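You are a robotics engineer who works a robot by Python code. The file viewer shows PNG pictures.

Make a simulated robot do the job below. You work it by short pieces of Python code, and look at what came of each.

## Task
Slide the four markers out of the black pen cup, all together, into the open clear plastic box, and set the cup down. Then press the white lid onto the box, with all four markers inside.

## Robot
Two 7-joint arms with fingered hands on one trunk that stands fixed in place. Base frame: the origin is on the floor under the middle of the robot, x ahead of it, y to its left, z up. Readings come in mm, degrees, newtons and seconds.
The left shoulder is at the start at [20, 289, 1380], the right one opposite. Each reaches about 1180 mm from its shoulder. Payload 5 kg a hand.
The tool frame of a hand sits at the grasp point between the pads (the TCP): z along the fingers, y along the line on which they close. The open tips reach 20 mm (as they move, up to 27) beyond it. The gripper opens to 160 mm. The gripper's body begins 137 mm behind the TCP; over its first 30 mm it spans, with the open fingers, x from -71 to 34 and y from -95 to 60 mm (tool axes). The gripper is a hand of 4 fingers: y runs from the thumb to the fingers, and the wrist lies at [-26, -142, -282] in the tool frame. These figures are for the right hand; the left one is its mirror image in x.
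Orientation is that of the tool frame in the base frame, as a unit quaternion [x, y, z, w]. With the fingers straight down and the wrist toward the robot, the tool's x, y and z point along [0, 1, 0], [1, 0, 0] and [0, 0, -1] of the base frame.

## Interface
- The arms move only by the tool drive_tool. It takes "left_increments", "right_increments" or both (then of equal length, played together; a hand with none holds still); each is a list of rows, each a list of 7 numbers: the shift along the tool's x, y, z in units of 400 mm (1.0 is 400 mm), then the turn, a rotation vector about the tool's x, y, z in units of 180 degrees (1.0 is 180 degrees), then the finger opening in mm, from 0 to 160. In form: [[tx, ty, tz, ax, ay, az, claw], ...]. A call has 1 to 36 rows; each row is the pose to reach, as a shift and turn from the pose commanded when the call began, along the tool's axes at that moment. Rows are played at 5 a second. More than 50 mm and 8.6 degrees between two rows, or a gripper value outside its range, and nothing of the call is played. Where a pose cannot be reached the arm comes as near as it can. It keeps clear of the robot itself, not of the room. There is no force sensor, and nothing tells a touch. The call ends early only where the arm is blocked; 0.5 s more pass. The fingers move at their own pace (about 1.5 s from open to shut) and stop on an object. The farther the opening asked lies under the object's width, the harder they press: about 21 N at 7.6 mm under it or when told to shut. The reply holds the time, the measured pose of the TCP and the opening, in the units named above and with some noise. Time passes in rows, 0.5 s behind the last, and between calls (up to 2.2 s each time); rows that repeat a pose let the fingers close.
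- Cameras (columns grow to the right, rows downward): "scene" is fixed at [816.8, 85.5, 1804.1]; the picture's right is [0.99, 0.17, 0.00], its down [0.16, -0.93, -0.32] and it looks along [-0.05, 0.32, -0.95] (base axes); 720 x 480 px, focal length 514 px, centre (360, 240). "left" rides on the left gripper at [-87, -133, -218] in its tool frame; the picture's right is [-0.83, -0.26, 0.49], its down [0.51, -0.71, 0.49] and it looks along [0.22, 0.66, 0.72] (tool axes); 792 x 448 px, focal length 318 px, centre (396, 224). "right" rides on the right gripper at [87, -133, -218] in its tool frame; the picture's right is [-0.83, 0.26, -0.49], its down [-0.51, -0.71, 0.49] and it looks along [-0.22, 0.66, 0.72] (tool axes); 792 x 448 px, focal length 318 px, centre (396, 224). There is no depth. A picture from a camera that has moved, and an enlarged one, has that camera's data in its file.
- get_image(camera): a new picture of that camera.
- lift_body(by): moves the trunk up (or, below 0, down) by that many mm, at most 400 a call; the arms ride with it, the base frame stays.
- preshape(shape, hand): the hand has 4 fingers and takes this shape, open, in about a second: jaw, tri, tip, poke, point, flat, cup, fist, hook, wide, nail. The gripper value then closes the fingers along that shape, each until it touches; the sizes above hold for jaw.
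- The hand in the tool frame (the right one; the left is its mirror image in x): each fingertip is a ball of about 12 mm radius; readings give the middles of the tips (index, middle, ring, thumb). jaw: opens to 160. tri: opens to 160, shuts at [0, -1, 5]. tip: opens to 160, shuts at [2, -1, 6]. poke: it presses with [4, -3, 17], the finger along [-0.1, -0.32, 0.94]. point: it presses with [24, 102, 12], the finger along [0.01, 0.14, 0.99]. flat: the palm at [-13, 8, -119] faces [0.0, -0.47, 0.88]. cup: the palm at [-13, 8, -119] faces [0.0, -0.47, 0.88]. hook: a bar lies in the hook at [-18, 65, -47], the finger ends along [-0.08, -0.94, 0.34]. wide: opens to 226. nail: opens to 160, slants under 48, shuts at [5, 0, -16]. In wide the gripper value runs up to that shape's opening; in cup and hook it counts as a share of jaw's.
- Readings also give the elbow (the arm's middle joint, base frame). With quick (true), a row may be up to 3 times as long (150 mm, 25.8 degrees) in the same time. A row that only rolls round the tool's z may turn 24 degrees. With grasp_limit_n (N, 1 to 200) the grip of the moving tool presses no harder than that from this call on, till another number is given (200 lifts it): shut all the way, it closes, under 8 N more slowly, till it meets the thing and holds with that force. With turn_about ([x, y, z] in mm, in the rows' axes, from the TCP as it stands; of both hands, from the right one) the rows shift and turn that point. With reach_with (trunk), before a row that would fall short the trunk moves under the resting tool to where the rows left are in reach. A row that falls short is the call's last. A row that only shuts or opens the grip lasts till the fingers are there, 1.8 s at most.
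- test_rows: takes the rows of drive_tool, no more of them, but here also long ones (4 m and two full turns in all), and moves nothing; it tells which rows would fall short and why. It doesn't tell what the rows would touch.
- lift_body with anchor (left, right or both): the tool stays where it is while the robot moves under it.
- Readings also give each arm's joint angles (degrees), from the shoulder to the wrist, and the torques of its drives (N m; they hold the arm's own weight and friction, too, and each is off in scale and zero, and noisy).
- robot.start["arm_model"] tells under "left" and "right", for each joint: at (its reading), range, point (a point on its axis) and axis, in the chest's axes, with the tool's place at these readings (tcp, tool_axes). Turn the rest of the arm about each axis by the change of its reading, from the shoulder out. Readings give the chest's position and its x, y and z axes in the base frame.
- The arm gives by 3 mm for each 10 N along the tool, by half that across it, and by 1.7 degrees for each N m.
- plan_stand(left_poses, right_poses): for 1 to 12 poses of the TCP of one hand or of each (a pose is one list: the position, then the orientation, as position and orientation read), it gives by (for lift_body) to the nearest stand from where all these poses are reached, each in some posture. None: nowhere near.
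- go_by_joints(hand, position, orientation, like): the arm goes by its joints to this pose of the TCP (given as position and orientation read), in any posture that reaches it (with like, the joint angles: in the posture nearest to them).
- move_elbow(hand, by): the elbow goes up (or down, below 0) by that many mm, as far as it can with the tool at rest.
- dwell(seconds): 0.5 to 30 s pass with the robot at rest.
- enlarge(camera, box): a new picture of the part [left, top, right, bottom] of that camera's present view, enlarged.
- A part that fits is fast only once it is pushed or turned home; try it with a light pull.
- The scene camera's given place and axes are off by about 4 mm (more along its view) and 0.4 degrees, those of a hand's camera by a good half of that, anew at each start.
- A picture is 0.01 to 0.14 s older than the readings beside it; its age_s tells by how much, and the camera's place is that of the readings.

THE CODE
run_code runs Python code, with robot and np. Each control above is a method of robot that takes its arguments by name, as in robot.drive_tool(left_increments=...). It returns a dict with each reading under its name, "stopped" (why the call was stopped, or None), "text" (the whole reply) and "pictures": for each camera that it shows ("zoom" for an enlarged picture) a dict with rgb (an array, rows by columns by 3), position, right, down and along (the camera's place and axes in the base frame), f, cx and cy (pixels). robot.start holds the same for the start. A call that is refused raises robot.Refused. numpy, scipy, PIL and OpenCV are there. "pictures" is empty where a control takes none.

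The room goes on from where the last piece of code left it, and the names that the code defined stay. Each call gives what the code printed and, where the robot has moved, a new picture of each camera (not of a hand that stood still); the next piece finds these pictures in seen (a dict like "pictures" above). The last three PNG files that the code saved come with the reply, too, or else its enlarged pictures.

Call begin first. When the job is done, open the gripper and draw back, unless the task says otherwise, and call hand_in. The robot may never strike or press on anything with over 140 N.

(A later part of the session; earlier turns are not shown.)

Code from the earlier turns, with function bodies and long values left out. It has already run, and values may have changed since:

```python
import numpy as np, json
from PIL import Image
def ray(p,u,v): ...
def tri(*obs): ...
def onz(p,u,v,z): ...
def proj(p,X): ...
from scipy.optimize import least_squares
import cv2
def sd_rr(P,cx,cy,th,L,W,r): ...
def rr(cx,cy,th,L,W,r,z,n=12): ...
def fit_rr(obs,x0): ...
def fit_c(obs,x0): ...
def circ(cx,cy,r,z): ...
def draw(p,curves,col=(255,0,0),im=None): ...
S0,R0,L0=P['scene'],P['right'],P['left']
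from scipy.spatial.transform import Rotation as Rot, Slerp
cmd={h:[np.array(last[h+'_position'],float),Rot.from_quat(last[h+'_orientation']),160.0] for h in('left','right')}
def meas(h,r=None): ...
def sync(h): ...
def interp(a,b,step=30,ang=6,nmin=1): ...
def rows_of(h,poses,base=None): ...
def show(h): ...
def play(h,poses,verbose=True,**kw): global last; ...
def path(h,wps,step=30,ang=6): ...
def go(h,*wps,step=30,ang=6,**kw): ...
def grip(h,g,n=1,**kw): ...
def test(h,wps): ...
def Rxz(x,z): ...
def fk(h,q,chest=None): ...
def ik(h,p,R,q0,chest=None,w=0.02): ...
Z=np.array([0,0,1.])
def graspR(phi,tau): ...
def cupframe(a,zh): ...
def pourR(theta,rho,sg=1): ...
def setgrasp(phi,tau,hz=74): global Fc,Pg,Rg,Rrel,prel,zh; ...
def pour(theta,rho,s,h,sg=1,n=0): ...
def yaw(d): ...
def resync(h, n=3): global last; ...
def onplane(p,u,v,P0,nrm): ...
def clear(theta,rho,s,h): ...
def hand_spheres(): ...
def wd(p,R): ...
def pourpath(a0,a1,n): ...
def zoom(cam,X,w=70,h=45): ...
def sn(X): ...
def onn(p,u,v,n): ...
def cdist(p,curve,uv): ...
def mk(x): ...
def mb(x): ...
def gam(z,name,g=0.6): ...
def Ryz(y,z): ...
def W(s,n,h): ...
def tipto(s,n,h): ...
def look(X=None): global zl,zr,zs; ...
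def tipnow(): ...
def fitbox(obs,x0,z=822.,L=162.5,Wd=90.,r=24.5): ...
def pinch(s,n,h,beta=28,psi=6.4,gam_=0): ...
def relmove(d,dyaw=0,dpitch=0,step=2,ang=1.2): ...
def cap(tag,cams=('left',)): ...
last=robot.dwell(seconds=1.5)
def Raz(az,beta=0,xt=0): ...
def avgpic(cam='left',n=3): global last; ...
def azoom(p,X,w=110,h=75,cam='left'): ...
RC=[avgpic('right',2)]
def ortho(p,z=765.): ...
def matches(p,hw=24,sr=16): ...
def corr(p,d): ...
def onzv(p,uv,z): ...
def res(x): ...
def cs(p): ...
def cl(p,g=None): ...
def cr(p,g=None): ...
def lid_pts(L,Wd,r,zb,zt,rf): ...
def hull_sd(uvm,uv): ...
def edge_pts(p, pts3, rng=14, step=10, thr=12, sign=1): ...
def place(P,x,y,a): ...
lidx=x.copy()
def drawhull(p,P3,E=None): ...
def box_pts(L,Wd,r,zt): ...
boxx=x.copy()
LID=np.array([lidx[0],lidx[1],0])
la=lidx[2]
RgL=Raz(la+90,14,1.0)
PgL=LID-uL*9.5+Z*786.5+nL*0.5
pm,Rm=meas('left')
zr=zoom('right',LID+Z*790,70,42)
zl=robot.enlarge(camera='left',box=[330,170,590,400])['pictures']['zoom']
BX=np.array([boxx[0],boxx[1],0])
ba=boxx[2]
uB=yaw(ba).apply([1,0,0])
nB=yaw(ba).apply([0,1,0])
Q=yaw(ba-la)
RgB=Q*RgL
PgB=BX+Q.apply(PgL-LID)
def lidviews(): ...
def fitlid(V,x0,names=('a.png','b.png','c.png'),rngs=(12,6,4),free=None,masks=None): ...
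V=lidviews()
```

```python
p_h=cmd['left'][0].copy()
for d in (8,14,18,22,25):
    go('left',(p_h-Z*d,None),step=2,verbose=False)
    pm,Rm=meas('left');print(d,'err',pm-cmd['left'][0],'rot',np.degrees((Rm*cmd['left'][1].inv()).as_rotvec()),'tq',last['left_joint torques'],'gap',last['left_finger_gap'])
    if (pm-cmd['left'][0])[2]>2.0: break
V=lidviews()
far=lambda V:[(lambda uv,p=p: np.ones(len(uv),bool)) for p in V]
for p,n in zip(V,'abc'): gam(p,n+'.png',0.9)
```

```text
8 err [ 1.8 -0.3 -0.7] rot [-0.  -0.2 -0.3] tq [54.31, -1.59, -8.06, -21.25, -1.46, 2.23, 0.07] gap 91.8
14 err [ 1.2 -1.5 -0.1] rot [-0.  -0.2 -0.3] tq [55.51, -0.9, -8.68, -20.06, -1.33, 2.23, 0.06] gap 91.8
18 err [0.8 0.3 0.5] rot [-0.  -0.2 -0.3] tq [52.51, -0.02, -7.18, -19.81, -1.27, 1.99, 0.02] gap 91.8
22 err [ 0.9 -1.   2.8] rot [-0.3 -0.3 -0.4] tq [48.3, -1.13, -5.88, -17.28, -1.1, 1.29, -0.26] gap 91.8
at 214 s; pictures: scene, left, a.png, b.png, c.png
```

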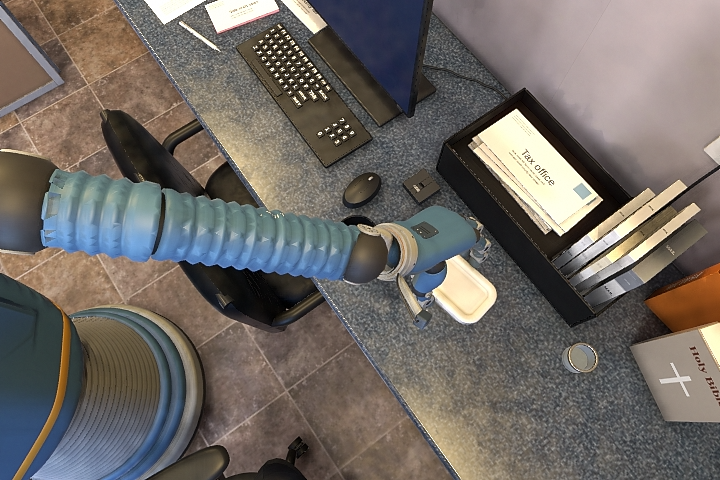

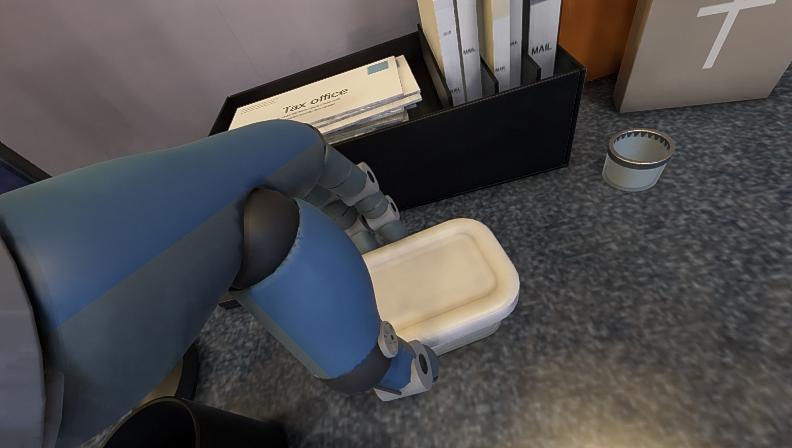

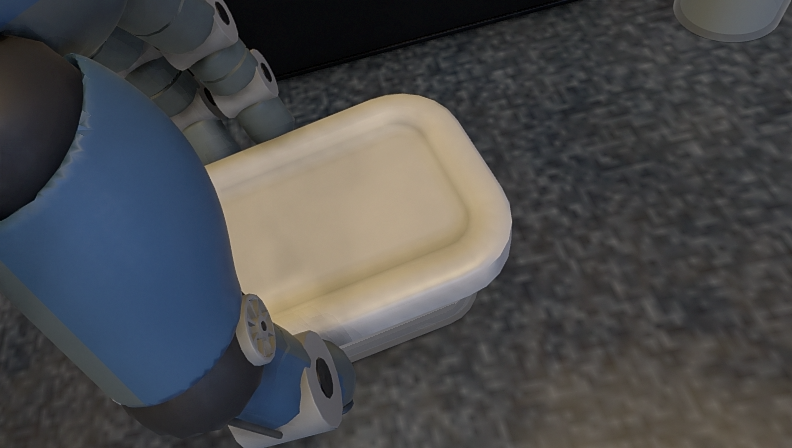

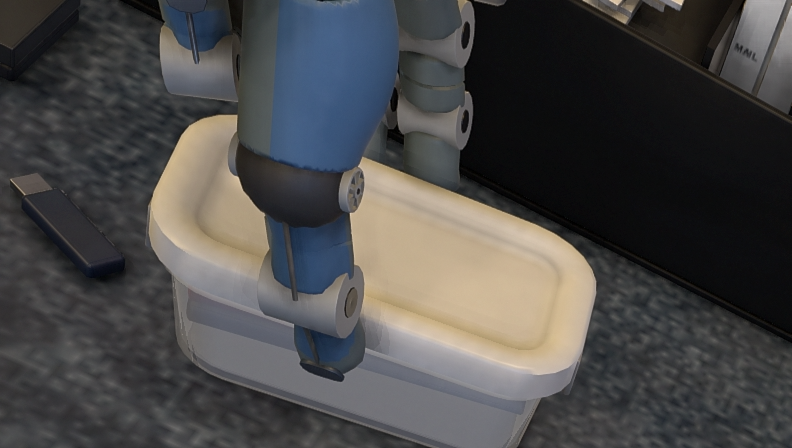

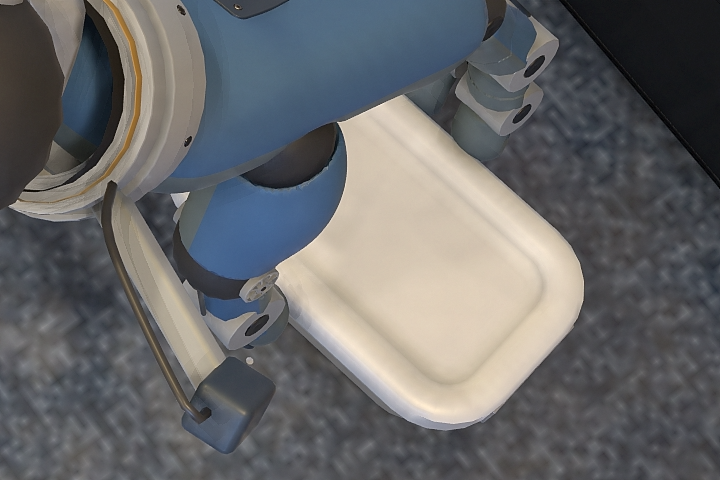

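```python
go('left',(p_h-Z*20.5,None),step=2,verbose=False)
grip('left',104,n=2,verbose=False);grip('left',124,n=2)
go('left',(p_h+Z*25,None),step=10)
go('left',(p_h+Z*90-uB*70+nB*30,None),step=20)
def fitlid2(V,x0,level=False,names=('a.png','b.png','c.png','d.png')):
    M=lid_pts(*lidx[3:])-[0,0,lidx[7]]
    def pl(x): return (yaw(x[3])*Rot.from_rotvec(np.radians([x[4],x[5],0]))).apply(M)+x[:3]
    x=np.array(x0,float)
    for rg in (12,6,3):
        P3=pl(x);E=[]
        for k,p in enumerate(V):
            uv,X=edge_pts(p,P3,rng=rg,thr=25,step=6)
            if len(uv)==0: E.append(np.zeros((0,2)));continue
            loc=yaw(-x[3]).apply(X-x[:3]);keep=(loc[:,2]>-4)
            c=proj(p,x[:3])[0];d=c-uv;d/=np.linalg.norm(d,axis=1,keepdims=True);q=(uv+d*4).astype(int);col=p['rgb'][q[:,1].clip(0,p['rgb'].shape[0]-1),q[:,0].clip(0,p['rgb'].shape[1]-1)].astype(int)
            keep&=(col[:,0]>70)&(col[:,0]>=col[:,2]-6)
            E.append(uv[keep])
        f=lambda x:np.concatenate([hull_sd(proj(p,pl(x)),uv)*np.linalg.norm(p['position']-x[:3])/p['f'] for p,uv in zip(V,E) if len(uv)]+[x[4:6]*(3 if level else 0.1)])
        r=least_squares(f,x,loss='cauchy',f_scale=0.35,jac=lambda x:np.stack([(f(x+e*0.02)-f(x-e*0.02))/0.04 for e in np.eye(6)],1));x=r.x
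    d=x[:3]-BX;print('lid: du %.1f dn %.1f ztop %.1f dyaw %.2f roll %.2f pitch %.2f'%(d@uB,d@nB,x[2],x[3]-ba,x[4],x[5]),'res',np.median(np.abs(r.fun)).round(2),[len(e) for e in E])
    for p,e,nm in zip(V,E,names): Image.fromarray(drawhull(p,pl(x),e)).save(nm)
    return x
def views2():
    pl=avgpic('left',3);X=BX+Z*815
    return [cl(azoom(pl,X,120,80)),cr(azoom(RC[0],X,70,42,'right'),7),cs(robot.enlarge(camera='scene',box=[390,235,510,335])['pictures']['zoom'])]
V0=views2();x0=fitlid2(V0,[BX[0],BX[1],833,ba,0,0]);x0=fitlid2(V0,x0,True)
p_look=[cmd['left'][0].copy(),cmd['left'][1]]
```

```text
left t 216.7 pos [941.7 361.2 831. ] err [-0.1 -0.7 -1. ] rot err [ 0.1 -0.2 -0.4] gap 122.8 q [122.7, -8.2, -14.0, 68.8, -22.1, -24.1, 80.7] elbow [410.4, 236.2, 1303.6] chest [10.0, 0.5, 1090.4]
left t 218.3 pos [942.1 361.8 875.7] err [ 0.3 -0.1 -1.8] rot err [ 0.1 -0.2 -0.4] gap 122.8 q [126.3, -6.7, -11.6, 68.1, -23.6, -28.0, 79.3] elbow [399.1, 243.2, 1326.8] chest [9.8, 1.0, 1088.8]
left t 219.9 pos [902.  429.5 942.2] err [-0.1  2.6 -0.3] rot err [-0.3 -0.3 -0.3] gap 122.8 q [135.2, -1.2, -11.8, 75.4, -24.3, -27.0, 72.8] elbow [357.4, 286.9, 1381.6] chest [9.2, 0.8, 1088.0]
lid: du 0.3 dn 0.5 ztop 827.9 dyaw -0.01 roll 0.82 pitch -0.15 res 0.11 [132, 105, 118]
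lid: du 0.3 dn 0.5 ztop 828.0 dyaw 0.01 roll 0.74 pitch -0.11 res 0.1 [132, 105, 118]
at 221 s; pictures: scene, left, a.png, b.png, c.png
```

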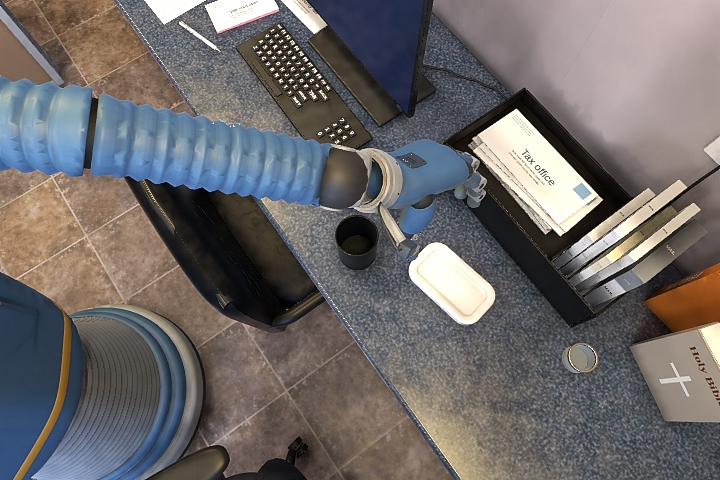

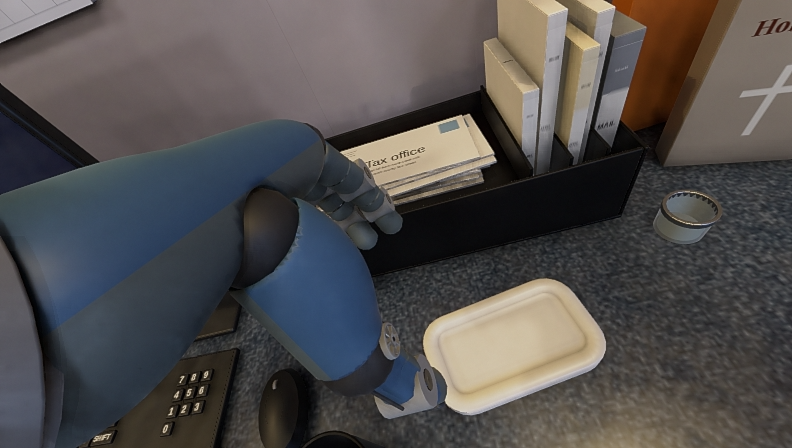

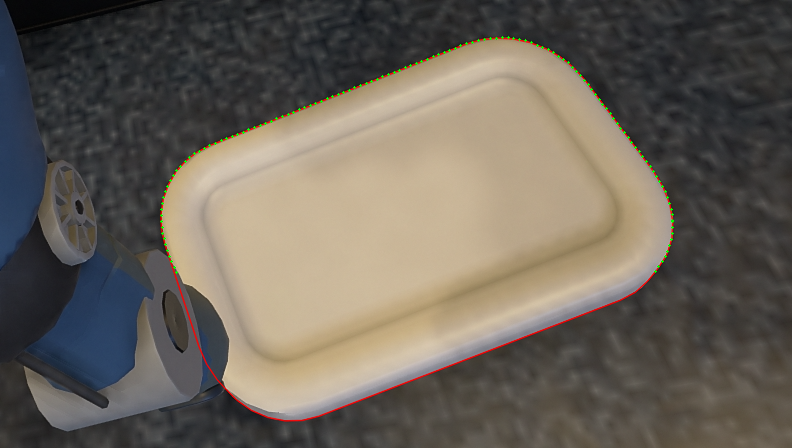

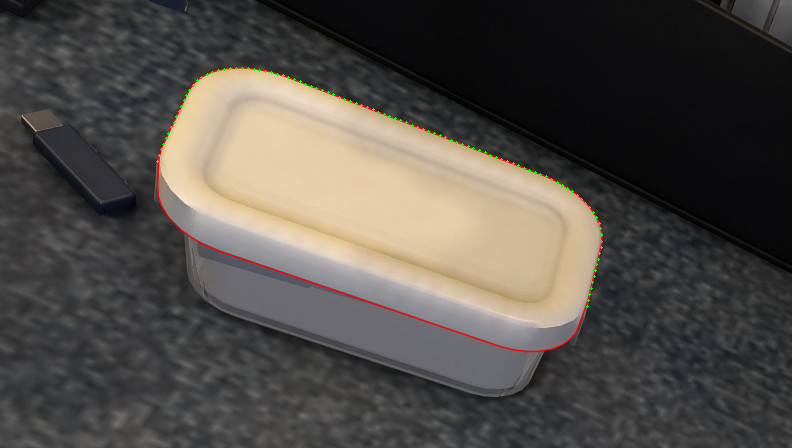

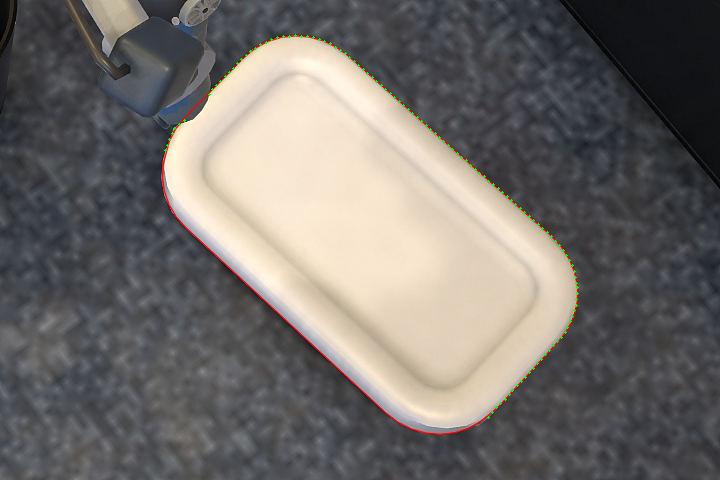

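```python
Rpr=Raz(ba+90,0,0)
grip('left',2,n=3,grasp_limit_n=20,verbose=False);print(last['left_fingertips'])
Pc=BX-nB*2
test('left',[(Pc+Z*870,Rpr),(Pc+Z*825,Rpr)])
go('left',(Pc+Z*900,Rpr),(Pc+Z*862,Rpr),step=15,ang=4)
resync('left',3)
go('left',(Pc+Z*853,Rpr),step=3)
def jac_z(q):
    p0=fk('left',q)[0];return np.array([(fk('left',q+np.eye(7)[i]*0.1)[0]-p0)/np.radians(0.1)/1000 for i in range(7)])
tq0=np.array(last['left_joint torques'])
def force():
    J=jac_z(np.array(last['left_joint angles']));dt=np.array(last['left_joint torques'])-tq0
    return -np.linalg.lstsq(J,dt,rcond=None)[0]
def press(P,zs,R=Rpr,fmax=50):
    for z in zs:
        ok=go('left',(P+Z*z,R),step=1.5,verbose=False);pm,Rm=meas('left');F_=force()
        print(z,'tcp z',pm[2],'err',pm-cmd['left'][0],'F',F_,'tips z',(pm+Rm.apply(last['left_fingertips']))[[0,1,3],2])
        if not ok or F_[2]>fmax: break
press(Pc,[848,845,842,839,836,833,830,827,824],fmax=42)
zr=azoom(RC[0],BX+Z*815,70,42,'right');gam(zr,'a.png',0.9)
```

```text
[[-15.3, 5.8, 6.5], [15.9, 6.7, 5.0], [45.8, -10.7, -93.9], [0.3, -9.3, 3.0]]
every row is in reach
left fingertips at the last pose, as now bent (base frame): [[965.0, 349.0, 817.0], [940.0, 367.0, 818.0], [906.0, 370.0, 917.0], [944.0, 346.0, 820.0]]
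left t 229.8 pos [949.7 353.5 860. ] err [ 0.9  0.3 -2. ] rot err [ 0.  -0.3 -0.3] gap 0.0 q [116.5, -7.4, -11.0, 47.2, -23.3, -51.0, 70.6] elbow [432.6, 237.1, 1257.6] chest [11.0, 0.9, 1087.8]
left t 232.3 pos [947.  352.6 853.9] err [-1.8 -0.6  0.9] rot err [-0.   0.3 -0.1] gap 0.0 q [115.8, -7.3, -10.9, 46.6, -23.2, -51.4, 70.3] elbow [437.7, 240.5, 1251.6] chest [11.1, 0.9, 1087.8]
848 tcp z 848.3 err [-1.  -0.2  0.3] F [ 0.3 -0.7 -0.5] tips z [841.7 843.3 845.1]
845 tcp z 844.6 err [-0.8 -1.8 -0.4] F [ 0.1 -1.1 -1. ] tips z [838.  839.6 841.4]
842 tcp z 844.3 err [-0.3  0.3  2.3] F [-0.2 -0.5  2.4] tips z [837.8 839.3 841.1]
839 tcp z 844.1 err [-0.2  0.4  5.1] F [1.6 0.9 5.5] tips z [837.6 839.1 841.3]
836 tcp z 843.9 err [0.2 0.5 7.9] F [ 1.6 -0.1  9.8] tips z [838.2 838.9 841.1]
833 tcp z 843.2 err [ 1.5  0.3 10.2] F [-2.2 -0.4 15.2] tips z [837.5 838.2 840.4]
830 tcp z 843.1 err [ 1.7  0.3 13.1] F [-2.3  0.4 19.5] tips z [837.4 838.1 840.3]
827 tcp z 843.1 err [ 1.9  0.4 16.1] F [-4.3  0.5 24.4] tips z [837.4 838.1 840.3]
824 tcp z 843.7 err [ 1.4 -0.  19.7] F [-7.4  0.2 28.4] tips z [837.8 838.7 840.9]
at 239 s; pictures: scene, left, a.png
```

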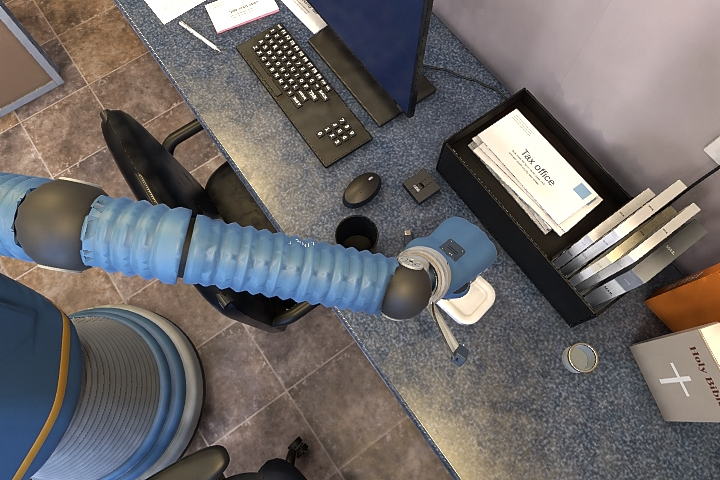

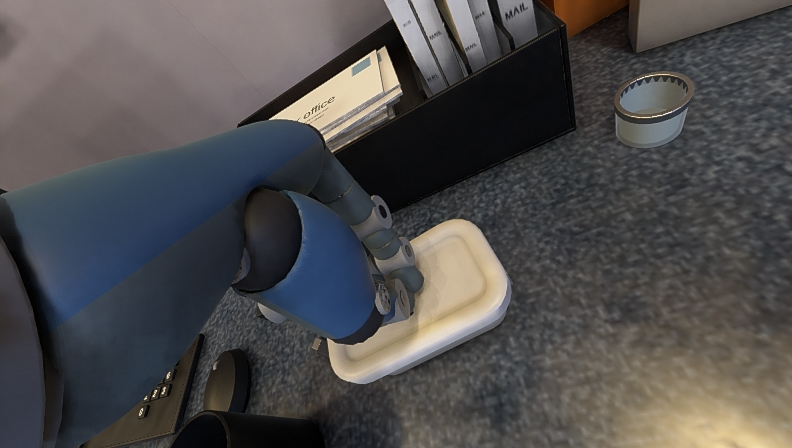

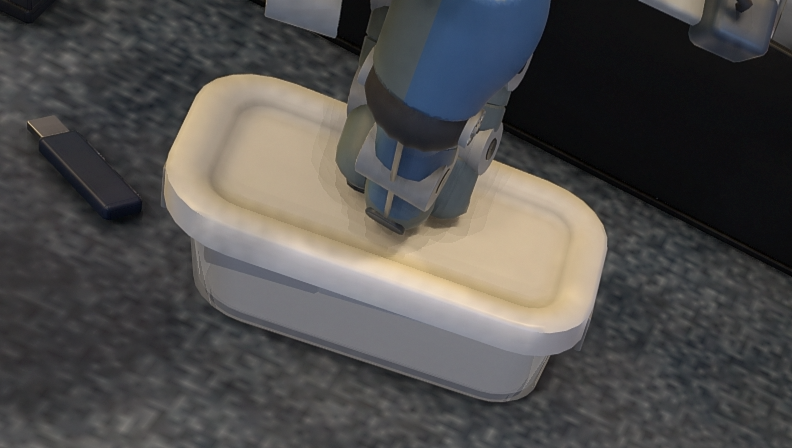

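```python
np.set_printoptions(precision=4)
print(last['chest position'],last['chest axes'],last['left_joint torques'],tq0)
print(jac_z(np.array(last['left_joint angles']))[:,2])
np.set_printoptions(precision=1)
Vp=[cr(zr,7),cs(robot.enlarge(camera='scene',box=[390,235,510,335])['pictures']['zoom'])]
xp=fitlid2(Vp,x0,True)
go('left',(Pc+Z*852,Rpr),step=4)
print(last['chest position'],last['chest axes'],last['left_joint torques'],force())
go('left',(Pc+Z*900,Rpr),p_look,step=20,ang=4)
V1=views2();x1=fitlid2(V1,x0,True)
```

```text
[6.1, -0.2, 1088.4] [[1.0, 0.0001, -0.0059], [-0.0001, 1.0, 0.0008], [0.0059, -0.0008, 1.0]] [34.08, -0.19, -0.95, -10.82, -0.07, 1.53, 0.06] [ 58.44  -0.84  -6.73 -21.6   -2.6    1.37   0.28]
[ 0.9247 -0.0234 -0.176  -0.4877 -0.089   0.0694  0.0164]
lid: du 0.6 dn 0.6 ztop 826.7 dyaw 0.01 roll 1.91 pitch -0.04 res 0.12 [79, 49]
left t 240.8 pos [947.4 353.3 851.9] err [-1.4  0.1 -0.1] rot err [-0.   0.3 -0.1] gap 0.0 q [115.8, -6.9, -10.0, 46.8, -24.6, -51.2, 71.1] elbow [433.3, 241.3, 1253.6] chest [11.2, -0.0, 1090.1]
[11.2, -0.0, 1090.1] [[1.0, 0.0, -0.0093], [0.0, 1.0, -0.0002], [0.0093, 0.0002, 1.0]] [58.17, -0.2, -6.39, -21.96, -2.68, 1.27, 0.1] [-0.8 -0.4  0.5]
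left t 243.0 pos [899.4 428.5 940.5] err [-2.7  1.6 -2. ] rot err [-0.3  0.1  0.2] gap 0.0 q [135.4, -1.1, -11.5, 75.6, -24.9, -27.5, 73.6] elbow [358.7, 287.4, 1385.0] chest [8.4, 0.9, 1090.4]
lid: du 0.2 dn 0.0 ztop 827.2 dyaw 0.05 roll 2.19 pitch -0.03 res 0.11 [149, 105, 124]
at 244 s; pictures: scene, left, a.png, b.png, c.png
```

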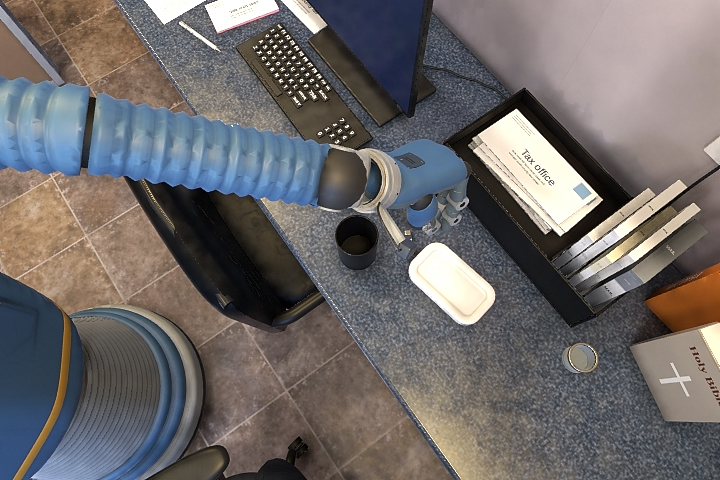

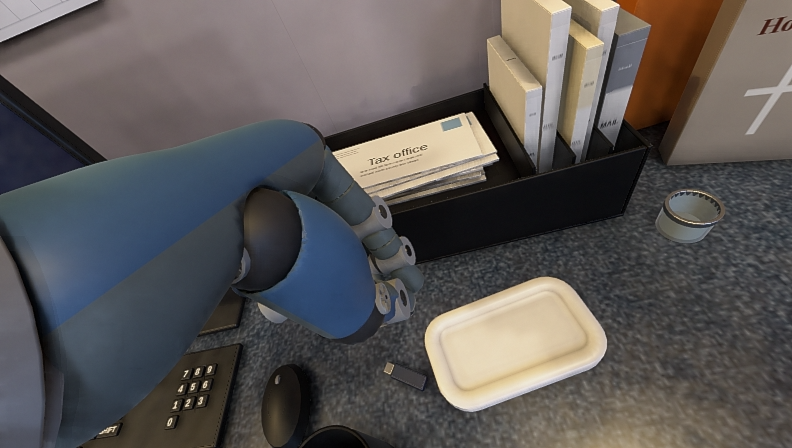

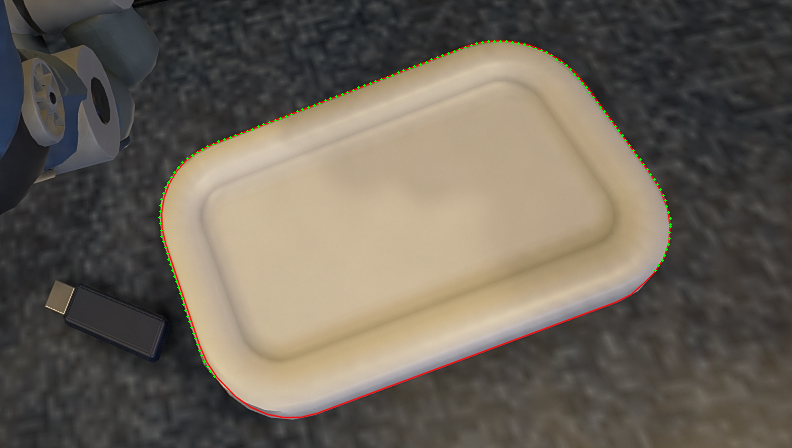

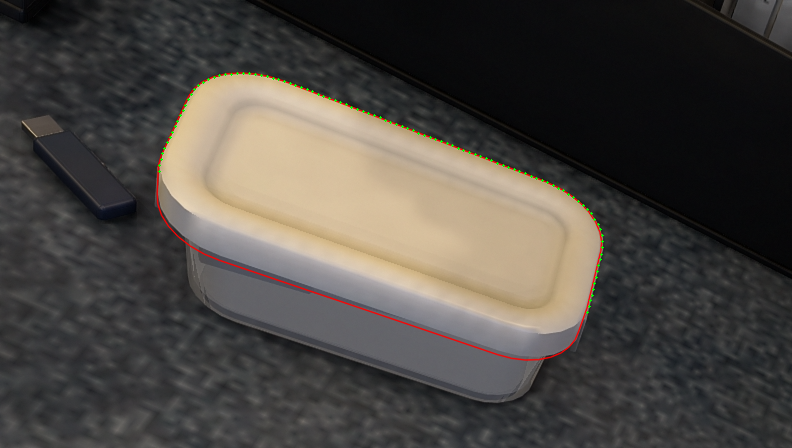

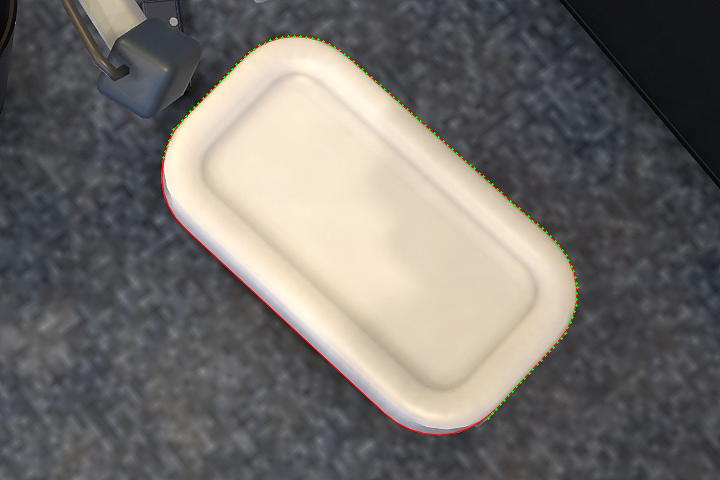

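```python
def shift(a,b,box):
    A=cv2.cvtColor(a['rgb'],cv2.COLOR_RGB2GRAY).astype(np.float32)[box[1]:box[3],box[0]:box[2]];B=cv2.cvtColor(b['rgb'],cv2.COLOR_RGB2GRAY).astype(np.float32)[box[1]:box[3],box[0]:box[2]]
    w=np.eye(2,3,dtype=np.float32);c,w=cv2.findTransformECC(A,B,w,cv2.MOTION_TRANSLATION,(3,100,1e-6),None,3);return np.round(w[:,2],2).tolist(),round(c,3)
print('scene shift of lid by the press (px)',shift(V0[2],V1[2],(380,180,620,460)))
def pulltest(lift=8,force_n=5):
    grip('left',124,n=2,verbose=False)
    Pq=PgB+Z*(827.7-lidx[7])+uB*6
    go('left',(Pq+Z*60,RgB),step=20,ang=4,verbose=False);resync('left',2)
    go('left',(Pq+Z*15,RgB),(Pq,RgB,112),step=8)
    grip('left',104,n=1,verbose=False);grip('left',70,n=4,grasp_limit_n=force_n)
    a=azoom(RC[0],BX+Z*805,70,42,'right');gam(a,'a.png',0.8)
    go('left',(Pq+Z*lift,RgB),step=2)
    b=azoom(RC[0],BX+Z*805,70,42,'right');gam(b,'b.png',0.8)
    return Pq,a,b
Pq,pa,pb=pulltest(10)
```

```text
scene shift of lid by the press (px) ([-0.12999999523162842, 0.8799999952316284], 0.999)
left t 251.1 pos [947.5 356.8 824.6] err [ 0.1 -0.5 -1.2] rot err [-0.2 -0.2 -0.3] gap 110.6 q [121.7, -8.2, -13.8, 67.3, -22.0, -24.7, 80.9] elbow [414.6, 234.9, 1292.0] chest [10.2, 0.2, 1089.8]
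left t 253.9 pos [947.4 356.8 824.9] err [ 0.  -0.5 -0.9] rot err [-0.2 -0.2 -0.2] gap 95.6 q [121.7, -8.2, -13.8, 67.3, -22.0, -24.8, 80.9] elbow [415.5, 235.2, 1293.9] chest [10.1, 0.2, 1089.8]
left t 255.5 pos [948.3 355.8 834.4] err [ 0.9 -1.5 -1.4] rot err [-0.2 -0.2 -0.2] gap 95.6 q [122.4, -8.1, -13.5, 67.1, -21.8, -25.6, 80.4] elbow [412.2, 235.7, 1298.6] chest [10.3, 0.3, 1089.8]
at 255 s; pictures: scene, left, a.png, b.png
```

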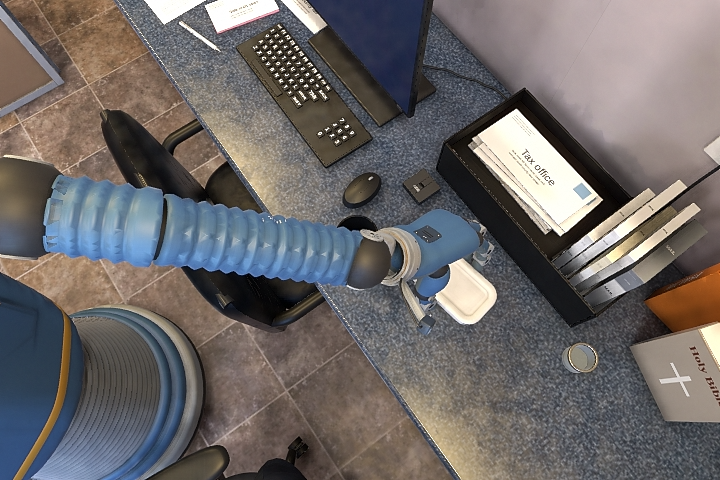

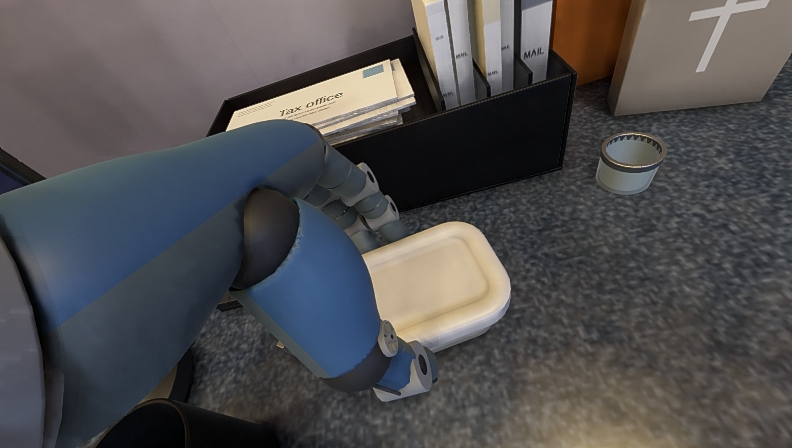

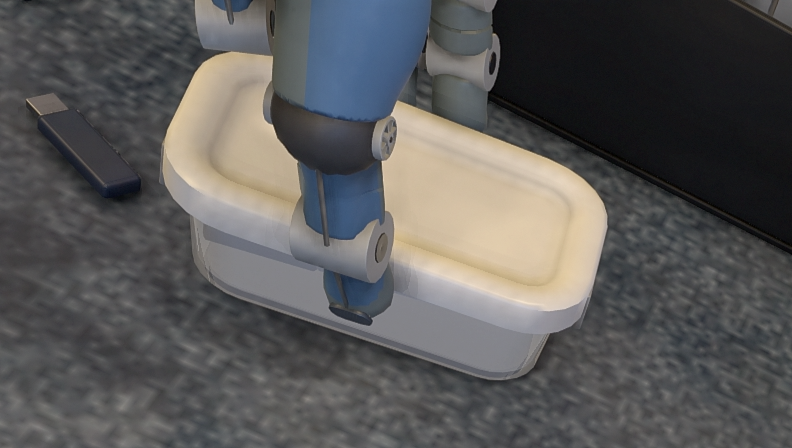

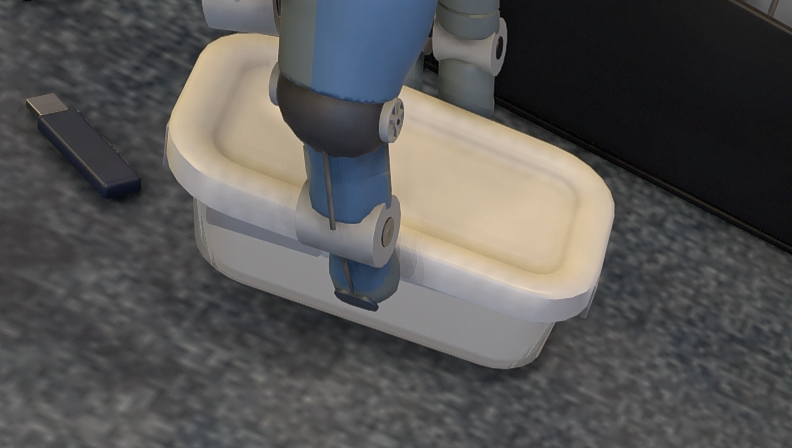

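```python
go('left',(Pq+Z*0.3,RgB),step=2)
grip('left',104,n=2,verbose=False);grip('left',124,n=2,verbose=False)
go('left',(Pq+Z*60,RgB),step=12,verbose=False)
go('left',p_look,step=20,ang=4)
V2=views2();x2=fitlid2(V2,x0,True)
BXn=np.array([x2[0],x2[1],0])
grip('left',2,n=3,grasp_limit_n=20,verbose=False)
Rpr2=Raz(ba+90,4,2)
for du in (-42,42):
    P_=BXn-nB*2+uB*du
    r=robot.test_rows(left_increments=rows_of('left',[[P_+Z*870,Rpr2,2],[P_+Z*823,Rpr2,2]]))
    if 'every row is in reach' not in r['text']: print(r['text']);break
    go('left',(P_+Z*880,Rpr2),(P_+Z*853,Rpr2),step=12,ang=4)
    tq0=np.array(last['left_joint torques'])
    press(P_,[844,836,828,822],R=Rpr2,fmax=30)
    go('left',(P_+Z*850,Rpr2),step=5,verbose=False);go('left',(P_+Z*880,Rpr2),step=15,verbose=False)
go('left',p_look,step=20,ang=4)
V3=views2();x3=fitlid2(V3,x2,True)
print('scene shift (px)',shift(V2[2],V3[2],(380,180,620,460)),shift(V2[2],V3[2],(220,20,400,200)))
```

```text
left t 257.4 pos [947.2 357.  825.3] err [-0.2 -0.3 -0.8] rot err [-0.2 -0.2 -0.2] gap 95.2 q [122.0, -7.9, -13.2, 67.3, -23.1, -25.0, 81.7] elbow [415.1, 236.4, 1295.7] chest [9.7, 0.8, 1087.4]
left t 263.4 pos [901.4 425.3 941. ] err [-0.7 -1.6 -1.5] rot err [ 0.   0.1 -0.2] gap 126.1 q [135.3, -1.5, -11.7, 75.4, -24.7, -27.5, 73.3] elbow [357.3, 285.2, 1383.1] chest [9.4, 0.9, 1087.6]
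lid: du 0.8 dn 0.1 ztop 830.4 dyaw -0.52 roll -1.63 pitch -0.57 res 0.24 [128, 103, 116]
left t 272.8 pos [916.  377.2 852. ] err [ 0.8  0.  -1. ] rot err [-0.  -0.  -0.1] gap 0.0 q [123.8, -9.0, -13.5, 65.4, -24.3, -36.3, 76.1] elbow [405.7, 227.3, 1308.6] chest [9.9, 0.4, 1087.6]
844 tcp z 844.2 err [-1.  -1.   0.2] F [-1.2  0.1  0.6] tips z [839.2 838.8 841.3]
836 tcp z 843.4 err [ 0.1 -1.2  7.4] F [-3.5  1.  12.3] tips z [838.5 838.  840.4]
828 tcp z 843.1 err [ 0.5 -1.5 15.1] F [-7.8  0.3 25.5] tips z [838.2 837.6 840. ]
822 tcp z 844.3 err [ 1.2 -2.3 22.3] F [-8.8  0.2 35. ] tips z [839.4 839.6 841.2]
left t 283.8 pos [983.3 327.6 851.4] err [-0.4 -1.  -1.6] rot err [-0.  -0.1 -0.2] gap 0.0 q [112.3, -8.4, -11.7, 40.8, -23.1, -50.2, 73.6] elbow [440.7, 230.3, 1226.5] chest [9.3, 1.2, 1090.5]
844 tcp z 843.9 err [ 0.9 -2.3 -0.1] F [ 0.6 -0.1  1.6] tips z [839.  838.6 840.7]
836 tcp z 843.6 err [ 0.9 -2.3  7.6] F [-0.9 -0.1 12.7] tips z [838.7 838.2 840.4]
828 tcp z 843.4 err [ 1.4 -2.4 15.4] F [-4.2 -1.8 24.6] tips z [838.5 838.  840.2]
822 tcp z 843.6 err [ 2.1 -1.5 21.6] F [-4.3 -0.6 31.9] tips z [838.7 838.4 840.4]
left t 294.0 pos [903.9 426.1 939.5] err [ 1.8 -0.8 -3. ] rot err [ 0.2  0.  -0.2] gap 0.0 q [135.0, -1.5, -11.8, 75.2, -24.6, -27.4, 73.2] elbow [360.6, 283.1, 1382.3] chest [10.1, 0.4, 1089.0]
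lid: du 2.3 dn -0.0 ztop 828.6 dyaw 0.51 roll 1.42 pitch -0.00 res 0.11 [150, 105, 124]
scene shift (px) ([4.059999942779541, 1.1399999856948853], 0.998) ([2.630000114440918, 2.069999933242798], 0.998)
at 295 s; pictures: scene, left, a.png, b.png, c.png
```

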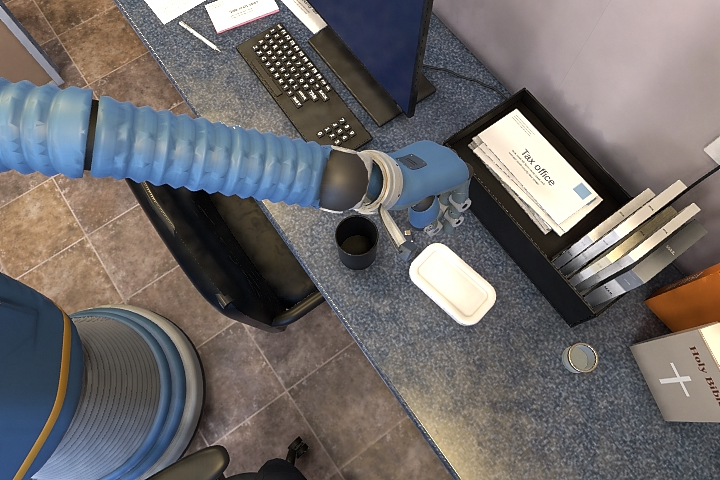

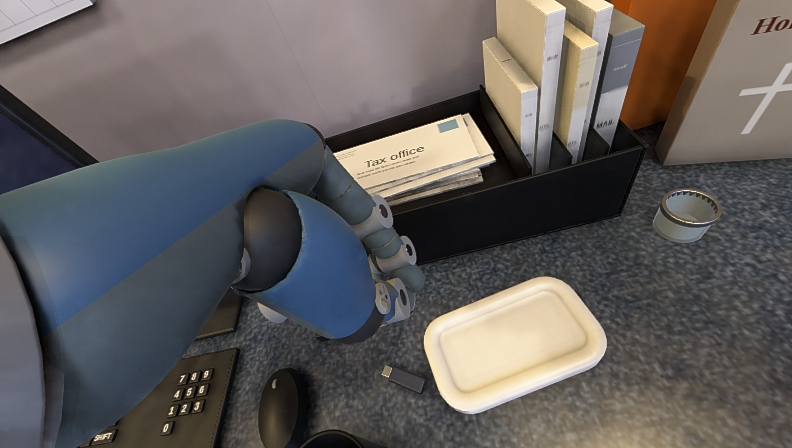

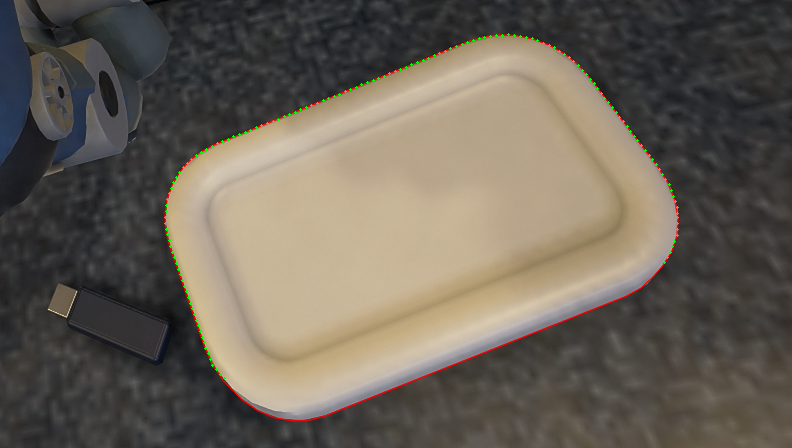

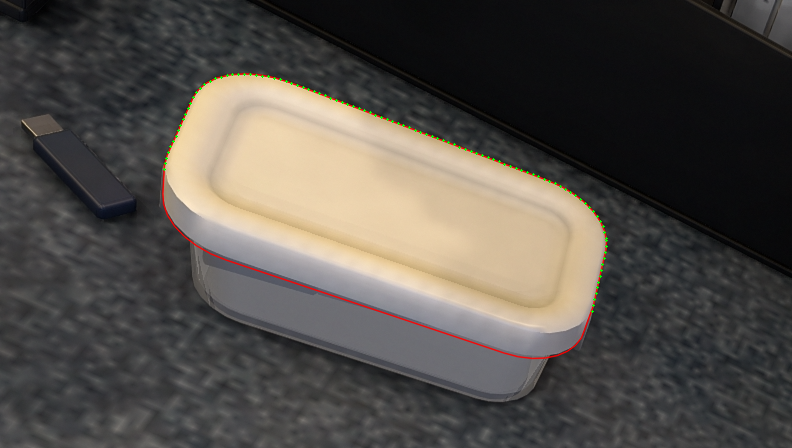

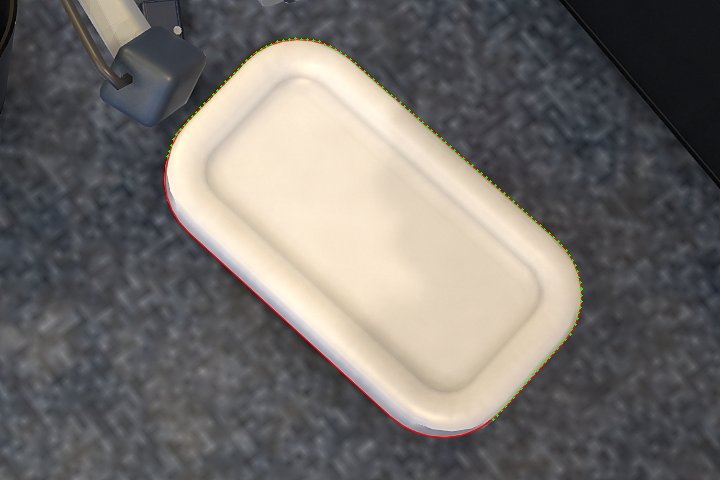

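```python
go('left',([860,400,1040],Raz(30,5,0),2),step=20,ang=4)
last=robot.preshape(shape='jaw',hand='left');cmd['left'][2]=160
go('left',([680,430,1080],Raz(0,0,0),160),step=20,ang=4,grasp_limit_n=200)
grip('right',160,n=2)
last=robot.dwell(seconds=2)
Sf=robot.get_image(camera='scene')['pictures']['scene']
Image.fromarray(np.hstack([S0['rgb'],Sf['rgb']])).save('a.png')
zr=zoom('right',BX+Z*800,66,38);gam(zr,'b.png',0.65)
zl=zoom('left',BX+Z*800,66,45);gam(zl,'c.png',0.65)
```

```text
left t 297.9 pos [ 861.5  400.8 1040. ] err [1.5 0.8 0. ] rot err [-0.1  0.1  0. ] gap 0.0 q [145.1, 8.9, 1.1, 74.9, -30.6, -36.7, 44.3] elbow [300.9, 359.4, 1435.1] chest [9.0, 1.0, 1089.1]
left t 301.5 pos [ 679.1  430.8 1078.9] err [-0.9  0.8 -1.1] rot err [-0.  -0.3 -0. ] gap 151.8 q [169.2, 28.6, 3.9, 101.3, -40.8, -34.3, 15.7] elbow [128.9, 501.7, 1473.3] chest [8.1, 1.3, 1089.2]
right t 307.8 pos [ 787.9 -173.9 1179.4] err [-2.1 -3.9 -0.6] rot err [ 0.1 -0.1 -0.3] gap 152.5 q [151.7, -0.6, 0.2, 66.6, 25.7, -55.7, -44.3] elbow [265.2, -287.3, 1465.5] chest [8.4, 1.3, 1089.2]
at 311 s; pictures: scene, right, left, a.png, b.png, c.png
```

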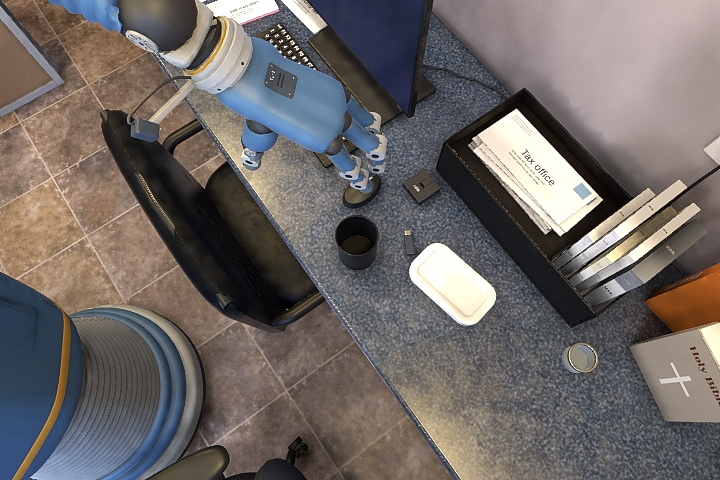

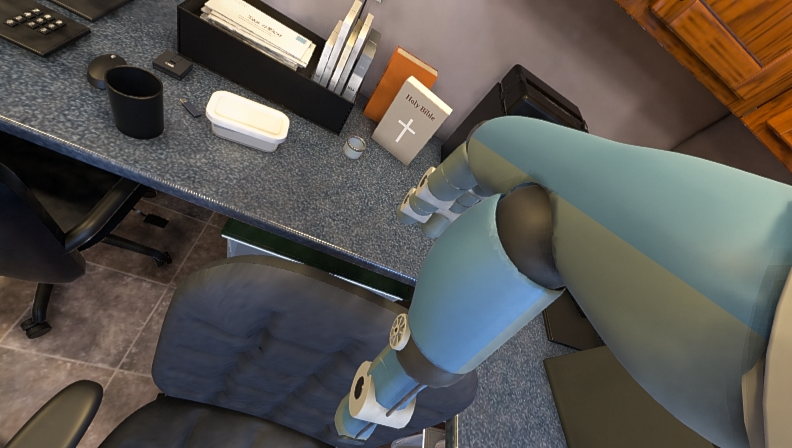

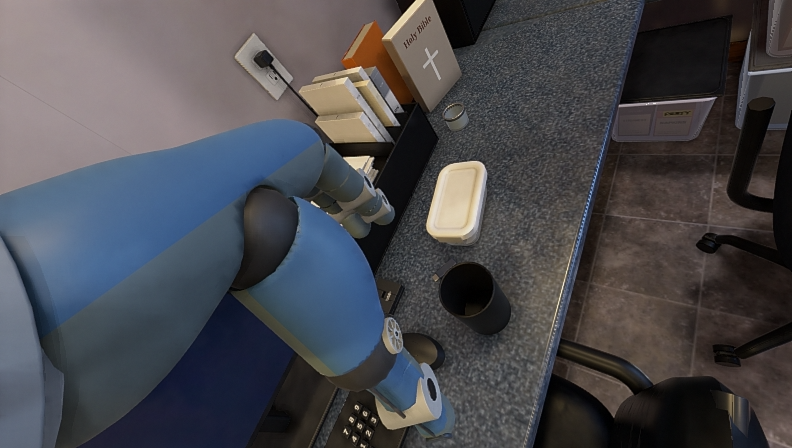

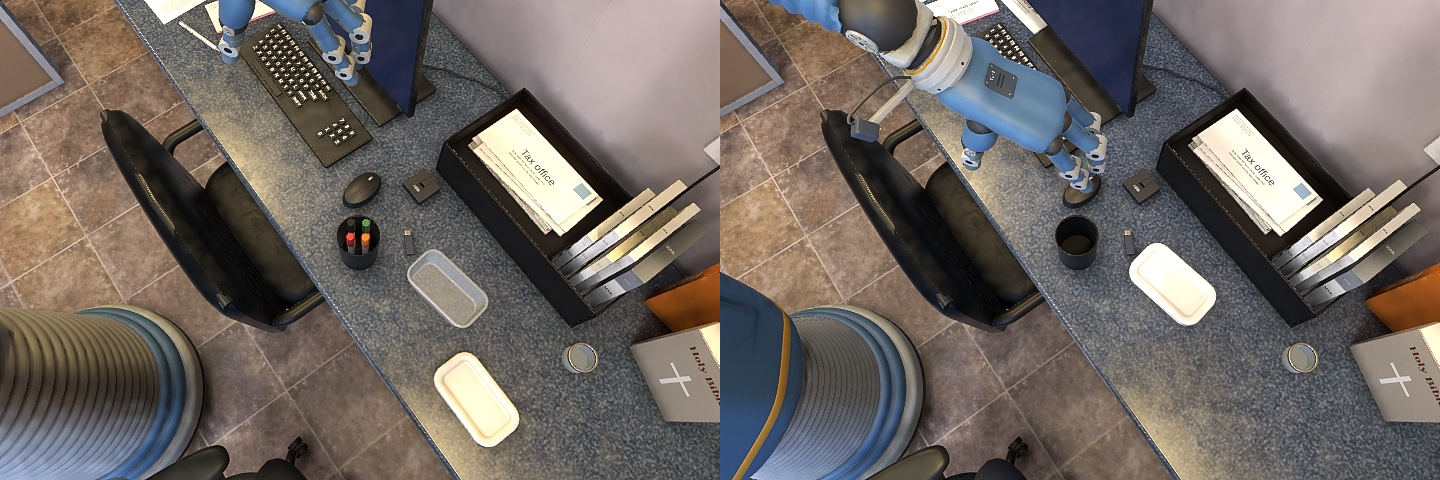

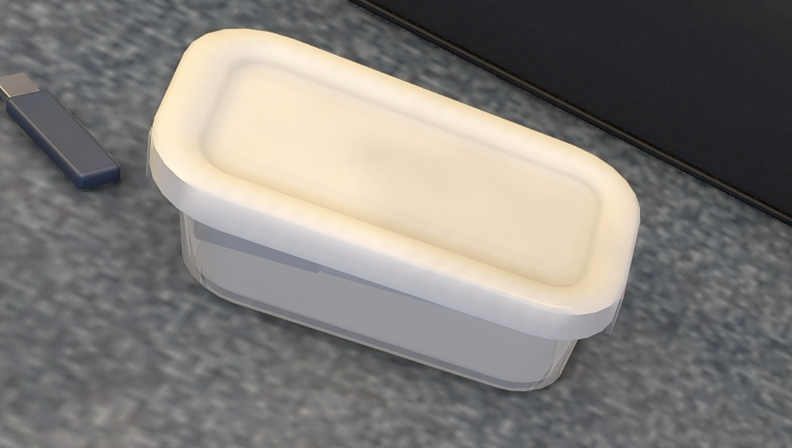

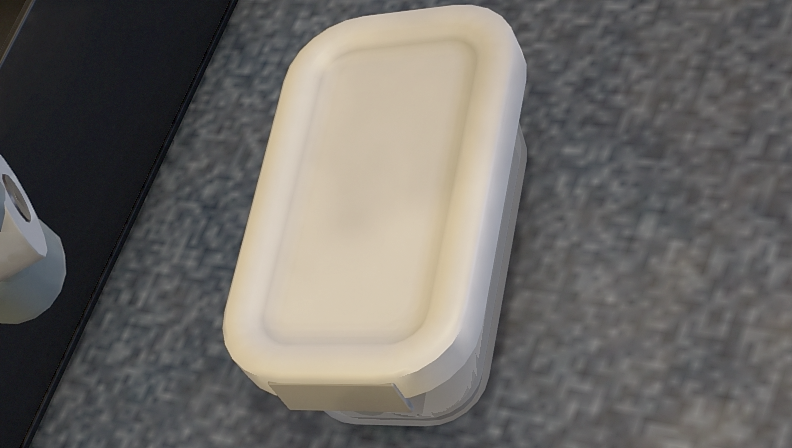

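Request:
hand_in()

```text
Handed in.
```

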